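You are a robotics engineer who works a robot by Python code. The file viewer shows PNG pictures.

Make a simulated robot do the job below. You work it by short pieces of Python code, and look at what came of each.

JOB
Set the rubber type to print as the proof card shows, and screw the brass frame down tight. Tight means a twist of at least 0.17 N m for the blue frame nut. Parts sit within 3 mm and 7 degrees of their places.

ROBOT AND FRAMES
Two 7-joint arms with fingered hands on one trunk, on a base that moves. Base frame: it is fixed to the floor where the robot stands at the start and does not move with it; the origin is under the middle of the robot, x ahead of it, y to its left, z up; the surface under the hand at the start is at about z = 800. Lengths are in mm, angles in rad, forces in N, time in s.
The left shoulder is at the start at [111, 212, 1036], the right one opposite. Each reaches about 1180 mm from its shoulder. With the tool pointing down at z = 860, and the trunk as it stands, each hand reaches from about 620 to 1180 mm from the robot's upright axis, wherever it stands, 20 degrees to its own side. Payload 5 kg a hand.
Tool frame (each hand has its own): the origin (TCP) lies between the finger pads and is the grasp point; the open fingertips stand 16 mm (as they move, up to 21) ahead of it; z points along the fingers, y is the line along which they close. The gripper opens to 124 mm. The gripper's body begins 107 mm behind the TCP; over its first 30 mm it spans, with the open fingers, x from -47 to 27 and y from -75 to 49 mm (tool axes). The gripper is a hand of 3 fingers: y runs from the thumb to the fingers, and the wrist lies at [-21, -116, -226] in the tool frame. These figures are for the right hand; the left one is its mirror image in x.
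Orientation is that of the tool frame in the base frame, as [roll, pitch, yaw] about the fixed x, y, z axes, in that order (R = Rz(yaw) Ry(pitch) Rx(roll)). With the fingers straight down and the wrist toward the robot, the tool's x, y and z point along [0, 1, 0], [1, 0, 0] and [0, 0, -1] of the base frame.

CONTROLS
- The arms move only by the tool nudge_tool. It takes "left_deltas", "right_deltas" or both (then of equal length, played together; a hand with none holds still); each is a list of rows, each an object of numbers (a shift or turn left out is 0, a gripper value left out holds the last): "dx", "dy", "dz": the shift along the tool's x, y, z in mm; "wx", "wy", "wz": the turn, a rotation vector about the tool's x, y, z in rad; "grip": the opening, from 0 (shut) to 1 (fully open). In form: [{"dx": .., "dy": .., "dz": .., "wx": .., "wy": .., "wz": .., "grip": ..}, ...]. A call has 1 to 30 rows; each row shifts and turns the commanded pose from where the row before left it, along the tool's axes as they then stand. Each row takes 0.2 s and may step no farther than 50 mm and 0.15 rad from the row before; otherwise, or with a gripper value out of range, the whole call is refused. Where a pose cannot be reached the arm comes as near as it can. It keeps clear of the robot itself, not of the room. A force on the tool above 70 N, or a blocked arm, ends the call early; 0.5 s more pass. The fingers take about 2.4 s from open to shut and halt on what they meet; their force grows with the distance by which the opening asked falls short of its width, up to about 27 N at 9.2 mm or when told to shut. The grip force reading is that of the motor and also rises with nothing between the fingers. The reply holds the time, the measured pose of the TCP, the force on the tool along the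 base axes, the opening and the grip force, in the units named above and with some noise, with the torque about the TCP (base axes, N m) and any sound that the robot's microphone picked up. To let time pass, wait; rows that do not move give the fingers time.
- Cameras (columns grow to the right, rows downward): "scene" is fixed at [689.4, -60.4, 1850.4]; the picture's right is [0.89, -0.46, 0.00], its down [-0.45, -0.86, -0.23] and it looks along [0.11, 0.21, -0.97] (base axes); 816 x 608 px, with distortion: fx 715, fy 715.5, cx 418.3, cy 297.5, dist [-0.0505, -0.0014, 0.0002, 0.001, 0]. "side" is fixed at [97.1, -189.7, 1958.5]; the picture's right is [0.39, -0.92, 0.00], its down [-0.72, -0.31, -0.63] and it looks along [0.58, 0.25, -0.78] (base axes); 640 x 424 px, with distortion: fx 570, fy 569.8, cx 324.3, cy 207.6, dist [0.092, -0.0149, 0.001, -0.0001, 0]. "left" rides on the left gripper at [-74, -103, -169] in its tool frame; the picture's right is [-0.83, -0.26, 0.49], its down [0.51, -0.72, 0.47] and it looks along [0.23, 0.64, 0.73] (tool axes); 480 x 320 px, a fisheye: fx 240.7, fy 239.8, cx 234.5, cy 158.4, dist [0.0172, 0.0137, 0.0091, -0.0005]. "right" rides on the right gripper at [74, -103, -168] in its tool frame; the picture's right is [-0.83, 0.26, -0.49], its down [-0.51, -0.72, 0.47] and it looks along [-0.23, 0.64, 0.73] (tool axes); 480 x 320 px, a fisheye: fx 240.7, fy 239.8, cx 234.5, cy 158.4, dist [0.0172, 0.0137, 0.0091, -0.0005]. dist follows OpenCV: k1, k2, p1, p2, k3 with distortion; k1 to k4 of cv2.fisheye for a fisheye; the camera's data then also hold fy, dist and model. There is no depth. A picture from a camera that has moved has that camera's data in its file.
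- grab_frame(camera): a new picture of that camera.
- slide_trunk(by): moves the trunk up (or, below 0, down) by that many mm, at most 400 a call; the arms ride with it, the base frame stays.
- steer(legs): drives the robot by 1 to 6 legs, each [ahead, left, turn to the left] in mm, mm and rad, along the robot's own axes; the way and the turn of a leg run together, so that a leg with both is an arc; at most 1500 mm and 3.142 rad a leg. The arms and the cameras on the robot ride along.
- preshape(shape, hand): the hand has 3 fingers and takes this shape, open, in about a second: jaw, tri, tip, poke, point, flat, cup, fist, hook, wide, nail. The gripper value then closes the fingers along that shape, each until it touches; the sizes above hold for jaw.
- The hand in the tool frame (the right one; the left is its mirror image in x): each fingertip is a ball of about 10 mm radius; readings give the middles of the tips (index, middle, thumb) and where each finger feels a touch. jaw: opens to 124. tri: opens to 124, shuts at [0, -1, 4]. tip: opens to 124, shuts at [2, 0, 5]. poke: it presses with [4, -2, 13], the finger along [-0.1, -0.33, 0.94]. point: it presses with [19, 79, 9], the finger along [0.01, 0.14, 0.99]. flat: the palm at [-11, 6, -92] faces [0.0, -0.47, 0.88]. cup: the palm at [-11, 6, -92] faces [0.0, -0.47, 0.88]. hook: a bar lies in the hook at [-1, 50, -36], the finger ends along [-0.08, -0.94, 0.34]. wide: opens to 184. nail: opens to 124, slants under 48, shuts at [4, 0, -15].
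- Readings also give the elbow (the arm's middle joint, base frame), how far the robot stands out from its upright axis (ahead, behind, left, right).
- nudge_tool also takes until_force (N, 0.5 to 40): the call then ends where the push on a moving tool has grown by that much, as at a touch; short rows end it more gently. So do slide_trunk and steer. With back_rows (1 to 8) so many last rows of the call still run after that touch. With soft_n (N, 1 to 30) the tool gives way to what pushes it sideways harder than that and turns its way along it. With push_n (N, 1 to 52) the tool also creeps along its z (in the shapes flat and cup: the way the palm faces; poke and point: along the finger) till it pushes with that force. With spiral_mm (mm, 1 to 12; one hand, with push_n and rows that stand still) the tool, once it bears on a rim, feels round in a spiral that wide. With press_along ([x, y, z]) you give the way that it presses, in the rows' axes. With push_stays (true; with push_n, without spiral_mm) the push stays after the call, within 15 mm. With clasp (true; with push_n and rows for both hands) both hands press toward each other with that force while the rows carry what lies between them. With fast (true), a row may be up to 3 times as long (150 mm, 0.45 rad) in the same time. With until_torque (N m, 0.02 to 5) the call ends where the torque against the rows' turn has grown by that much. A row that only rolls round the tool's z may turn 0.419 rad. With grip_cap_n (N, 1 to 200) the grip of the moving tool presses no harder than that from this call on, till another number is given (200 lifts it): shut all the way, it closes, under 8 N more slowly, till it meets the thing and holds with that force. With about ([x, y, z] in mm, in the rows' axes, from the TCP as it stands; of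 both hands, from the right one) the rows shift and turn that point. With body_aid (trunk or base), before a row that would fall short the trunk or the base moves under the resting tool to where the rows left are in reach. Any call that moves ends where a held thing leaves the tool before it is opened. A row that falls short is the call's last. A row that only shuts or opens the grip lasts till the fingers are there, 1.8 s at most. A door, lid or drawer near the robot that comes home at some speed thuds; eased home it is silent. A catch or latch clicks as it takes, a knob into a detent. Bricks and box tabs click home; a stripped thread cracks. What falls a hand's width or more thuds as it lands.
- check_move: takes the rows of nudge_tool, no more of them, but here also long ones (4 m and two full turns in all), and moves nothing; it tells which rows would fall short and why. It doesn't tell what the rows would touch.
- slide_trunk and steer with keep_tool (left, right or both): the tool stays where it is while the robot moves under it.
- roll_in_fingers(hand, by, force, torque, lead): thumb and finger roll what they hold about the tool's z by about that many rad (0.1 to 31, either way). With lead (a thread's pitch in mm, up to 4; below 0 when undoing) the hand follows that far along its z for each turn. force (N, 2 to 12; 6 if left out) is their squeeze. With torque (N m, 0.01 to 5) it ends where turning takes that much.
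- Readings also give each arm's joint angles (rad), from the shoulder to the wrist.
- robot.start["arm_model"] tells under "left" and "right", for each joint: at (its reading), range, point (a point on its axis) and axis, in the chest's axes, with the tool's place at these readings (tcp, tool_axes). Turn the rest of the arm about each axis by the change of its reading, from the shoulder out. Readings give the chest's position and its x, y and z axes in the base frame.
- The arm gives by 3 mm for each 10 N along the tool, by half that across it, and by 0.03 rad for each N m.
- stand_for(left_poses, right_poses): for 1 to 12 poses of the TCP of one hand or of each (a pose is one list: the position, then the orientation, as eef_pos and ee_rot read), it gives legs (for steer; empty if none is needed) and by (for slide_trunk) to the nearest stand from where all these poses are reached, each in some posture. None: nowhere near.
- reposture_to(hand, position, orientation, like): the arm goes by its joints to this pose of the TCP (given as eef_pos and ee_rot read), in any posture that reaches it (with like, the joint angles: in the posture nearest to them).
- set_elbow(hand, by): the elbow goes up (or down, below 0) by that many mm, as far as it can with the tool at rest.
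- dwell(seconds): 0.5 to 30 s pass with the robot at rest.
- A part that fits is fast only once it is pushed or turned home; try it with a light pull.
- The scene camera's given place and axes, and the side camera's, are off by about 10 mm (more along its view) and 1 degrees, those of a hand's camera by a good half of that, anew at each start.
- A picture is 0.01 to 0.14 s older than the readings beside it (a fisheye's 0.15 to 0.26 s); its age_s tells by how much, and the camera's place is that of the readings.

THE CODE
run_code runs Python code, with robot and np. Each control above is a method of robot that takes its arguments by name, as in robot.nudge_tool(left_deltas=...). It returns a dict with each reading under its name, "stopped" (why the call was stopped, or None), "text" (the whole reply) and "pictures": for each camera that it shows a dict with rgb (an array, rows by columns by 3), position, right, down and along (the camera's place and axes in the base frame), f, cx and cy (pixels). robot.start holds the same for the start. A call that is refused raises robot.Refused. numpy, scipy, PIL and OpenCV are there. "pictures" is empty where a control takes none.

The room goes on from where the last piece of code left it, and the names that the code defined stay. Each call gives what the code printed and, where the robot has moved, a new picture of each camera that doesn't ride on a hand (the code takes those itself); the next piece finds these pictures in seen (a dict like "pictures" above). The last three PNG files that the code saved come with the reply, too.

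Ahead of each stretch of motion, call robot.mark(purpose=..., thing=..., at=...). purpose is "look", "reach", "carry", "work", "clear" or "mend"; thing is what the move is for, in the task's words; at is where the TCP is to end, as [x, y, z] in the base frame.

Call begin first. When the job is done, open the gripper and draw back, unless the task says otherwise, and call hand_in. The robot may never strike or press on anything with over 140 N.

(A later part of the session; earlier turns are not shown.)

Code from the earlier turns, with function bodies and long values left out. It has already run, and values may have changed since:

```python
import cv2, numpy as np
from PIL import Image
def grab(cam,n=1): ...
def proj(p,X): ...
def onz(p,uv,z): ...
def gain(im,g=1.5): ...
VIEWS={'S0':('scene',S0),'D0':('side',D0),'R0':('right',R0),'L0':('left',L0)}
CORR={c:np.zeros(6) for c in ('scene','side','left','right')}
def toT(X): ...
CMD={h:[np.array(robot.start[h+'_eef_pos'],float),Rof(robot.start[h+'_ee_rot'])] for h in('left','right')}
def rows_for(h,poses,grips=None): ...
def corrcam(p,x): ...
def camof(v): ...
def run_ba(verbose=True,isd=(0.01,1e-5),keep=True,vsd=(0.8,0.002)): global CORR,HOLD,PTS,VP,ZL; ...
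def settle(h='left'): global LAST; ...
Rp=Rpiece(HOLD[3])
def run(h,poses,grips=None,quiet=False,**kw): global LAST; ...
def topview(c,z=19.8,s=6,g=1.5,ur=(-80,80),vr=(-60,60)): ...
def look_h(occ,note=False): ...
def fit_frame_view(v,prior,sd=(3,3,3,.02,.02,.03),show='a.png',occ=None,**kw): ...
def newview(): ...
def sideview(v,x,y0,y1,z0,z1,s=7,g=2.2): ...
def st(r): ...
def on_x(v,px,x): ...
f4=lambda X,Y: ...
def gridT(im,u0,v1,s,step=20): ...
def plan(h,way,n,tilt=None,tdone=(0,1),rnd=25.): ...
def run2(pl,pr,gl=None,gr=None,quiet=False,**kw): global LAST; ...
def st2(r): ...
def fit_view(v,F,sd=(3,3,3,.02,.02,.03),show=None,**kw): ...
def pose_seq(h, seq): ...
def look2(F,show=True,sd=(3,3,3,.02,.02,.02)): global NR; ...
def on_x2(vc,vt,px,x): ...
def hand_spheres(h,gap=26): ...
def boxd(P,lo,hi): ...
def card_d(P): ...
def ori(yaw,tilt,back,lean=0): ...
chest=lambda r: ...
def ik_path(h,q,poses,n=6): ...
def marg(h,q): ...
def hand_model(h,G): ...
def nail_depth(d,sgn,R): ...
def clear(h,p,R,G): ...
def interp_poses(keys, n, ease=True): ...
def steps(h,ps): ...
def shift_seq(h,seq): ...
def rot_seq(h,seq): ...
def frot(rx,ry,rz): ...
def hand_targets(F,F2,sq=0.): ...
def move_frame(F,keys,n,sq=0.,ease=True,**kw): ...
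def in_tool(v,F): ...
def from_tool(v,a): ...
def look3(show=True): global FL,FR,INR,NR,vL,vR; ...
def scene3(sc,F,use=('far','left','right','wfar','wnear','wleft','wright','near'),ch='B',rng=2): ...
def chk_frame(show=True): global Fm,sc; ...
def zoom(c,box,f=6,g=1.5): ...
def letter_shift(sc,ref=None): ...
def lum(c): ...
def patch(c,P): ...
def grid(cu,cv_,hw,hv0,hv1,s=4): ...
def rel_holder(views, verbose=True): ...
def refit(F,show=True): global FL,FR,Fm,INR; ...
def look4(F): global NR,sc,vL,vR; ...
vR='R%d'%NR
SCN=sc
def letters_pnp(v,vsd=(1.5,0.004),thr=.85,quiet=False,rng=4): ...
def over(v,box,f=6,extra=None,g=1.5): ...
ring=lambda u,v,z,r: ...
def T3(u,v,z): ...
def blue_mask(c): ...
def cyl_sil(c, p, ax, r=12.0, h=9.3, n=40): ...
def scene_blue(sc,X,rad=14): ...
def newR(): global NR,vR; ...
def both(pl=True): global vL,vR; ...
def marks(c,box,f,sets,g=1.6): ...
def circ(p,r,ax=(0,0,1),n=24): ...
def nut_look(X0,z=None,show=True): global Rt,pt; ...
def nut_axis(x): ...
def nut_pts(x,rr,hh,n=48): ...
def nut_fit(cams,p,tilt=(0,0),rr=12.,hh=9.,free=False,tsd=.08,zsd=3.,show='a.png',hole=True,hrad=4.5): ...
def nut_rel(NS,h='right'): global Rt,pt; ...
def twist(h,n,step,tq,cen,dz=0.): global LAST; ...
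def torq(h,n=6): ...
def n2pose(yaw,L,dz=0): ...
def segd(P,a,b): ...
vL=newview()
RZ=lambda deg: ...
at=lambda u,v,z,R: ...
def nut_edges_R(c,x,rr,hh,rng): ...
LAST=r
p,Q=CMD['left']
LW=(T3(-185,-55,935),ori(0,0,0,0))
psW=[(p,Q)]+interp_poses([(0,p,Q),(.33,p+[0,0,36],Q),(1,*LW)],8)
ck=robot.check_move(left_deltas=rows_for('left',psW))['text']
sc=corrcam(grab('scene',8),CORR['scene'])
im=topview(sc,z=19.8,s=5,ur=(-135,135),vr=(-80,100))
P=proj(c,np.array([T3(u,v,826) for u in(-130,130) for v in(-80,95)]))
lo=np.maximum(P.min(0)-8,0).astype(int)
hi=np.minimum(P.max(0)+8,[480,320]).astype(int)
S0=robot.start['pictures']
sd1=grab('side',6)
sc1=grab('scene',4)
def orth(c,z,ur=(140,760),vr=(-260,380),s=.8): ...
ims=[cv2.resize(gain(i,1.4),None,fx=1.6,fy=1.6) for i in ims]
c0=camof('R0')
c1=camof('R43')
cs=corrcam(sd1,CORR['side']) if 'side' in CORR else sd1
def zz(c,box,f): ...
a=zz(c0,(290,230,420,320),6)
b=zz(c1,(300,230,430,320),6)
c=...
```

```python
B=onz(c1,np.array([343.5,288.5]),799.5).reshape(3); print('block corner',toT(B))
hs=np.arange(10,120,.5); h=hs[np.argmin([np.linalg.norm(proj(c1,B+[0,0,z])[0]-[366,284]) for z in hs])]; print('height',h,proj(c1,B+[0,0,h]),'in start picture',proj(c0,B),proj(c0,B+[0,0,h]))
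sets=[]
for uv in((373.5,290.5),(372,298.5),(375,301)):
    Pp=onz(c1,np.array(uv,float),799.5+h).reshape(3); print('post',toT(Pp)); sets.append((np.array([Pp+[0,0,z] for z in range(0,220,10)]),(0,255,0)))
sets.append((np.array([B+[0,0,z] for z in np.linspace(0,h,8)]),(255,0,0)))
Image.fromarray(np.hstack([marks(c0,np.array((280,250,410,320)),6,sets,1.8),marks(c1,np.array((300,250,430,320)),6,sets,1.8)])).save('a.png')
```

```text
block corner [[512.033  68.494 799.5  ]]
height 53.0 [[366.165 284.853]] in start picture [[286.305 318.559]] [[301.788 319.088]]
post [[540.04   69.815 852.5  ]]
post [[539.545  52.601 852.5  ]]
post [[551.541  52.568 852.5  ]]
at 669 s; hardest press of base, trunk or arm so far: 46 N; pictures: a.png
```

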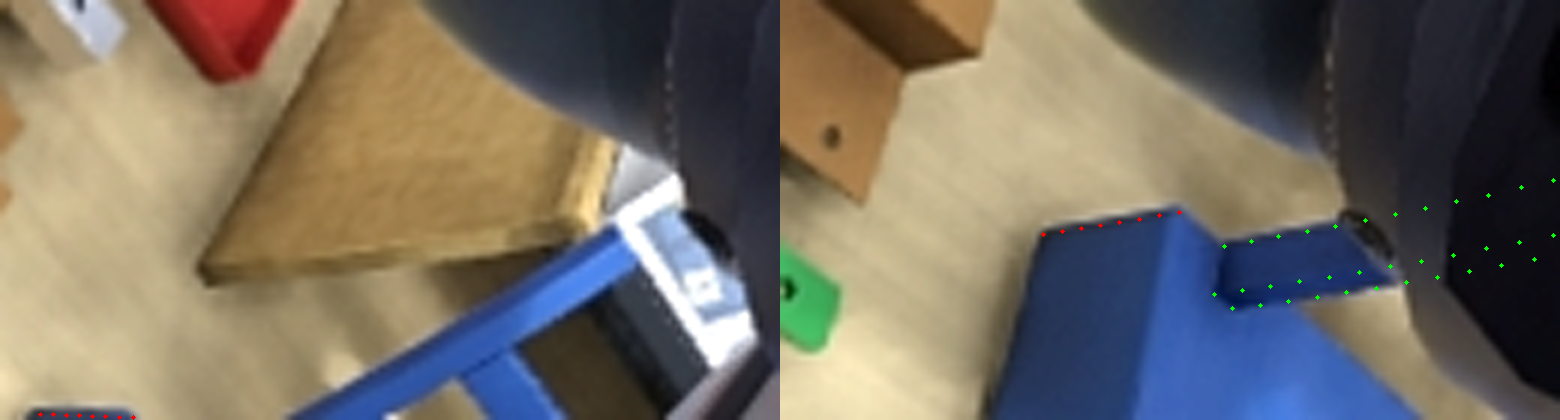

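Request:
hand_in()

```text
Handed in.
```

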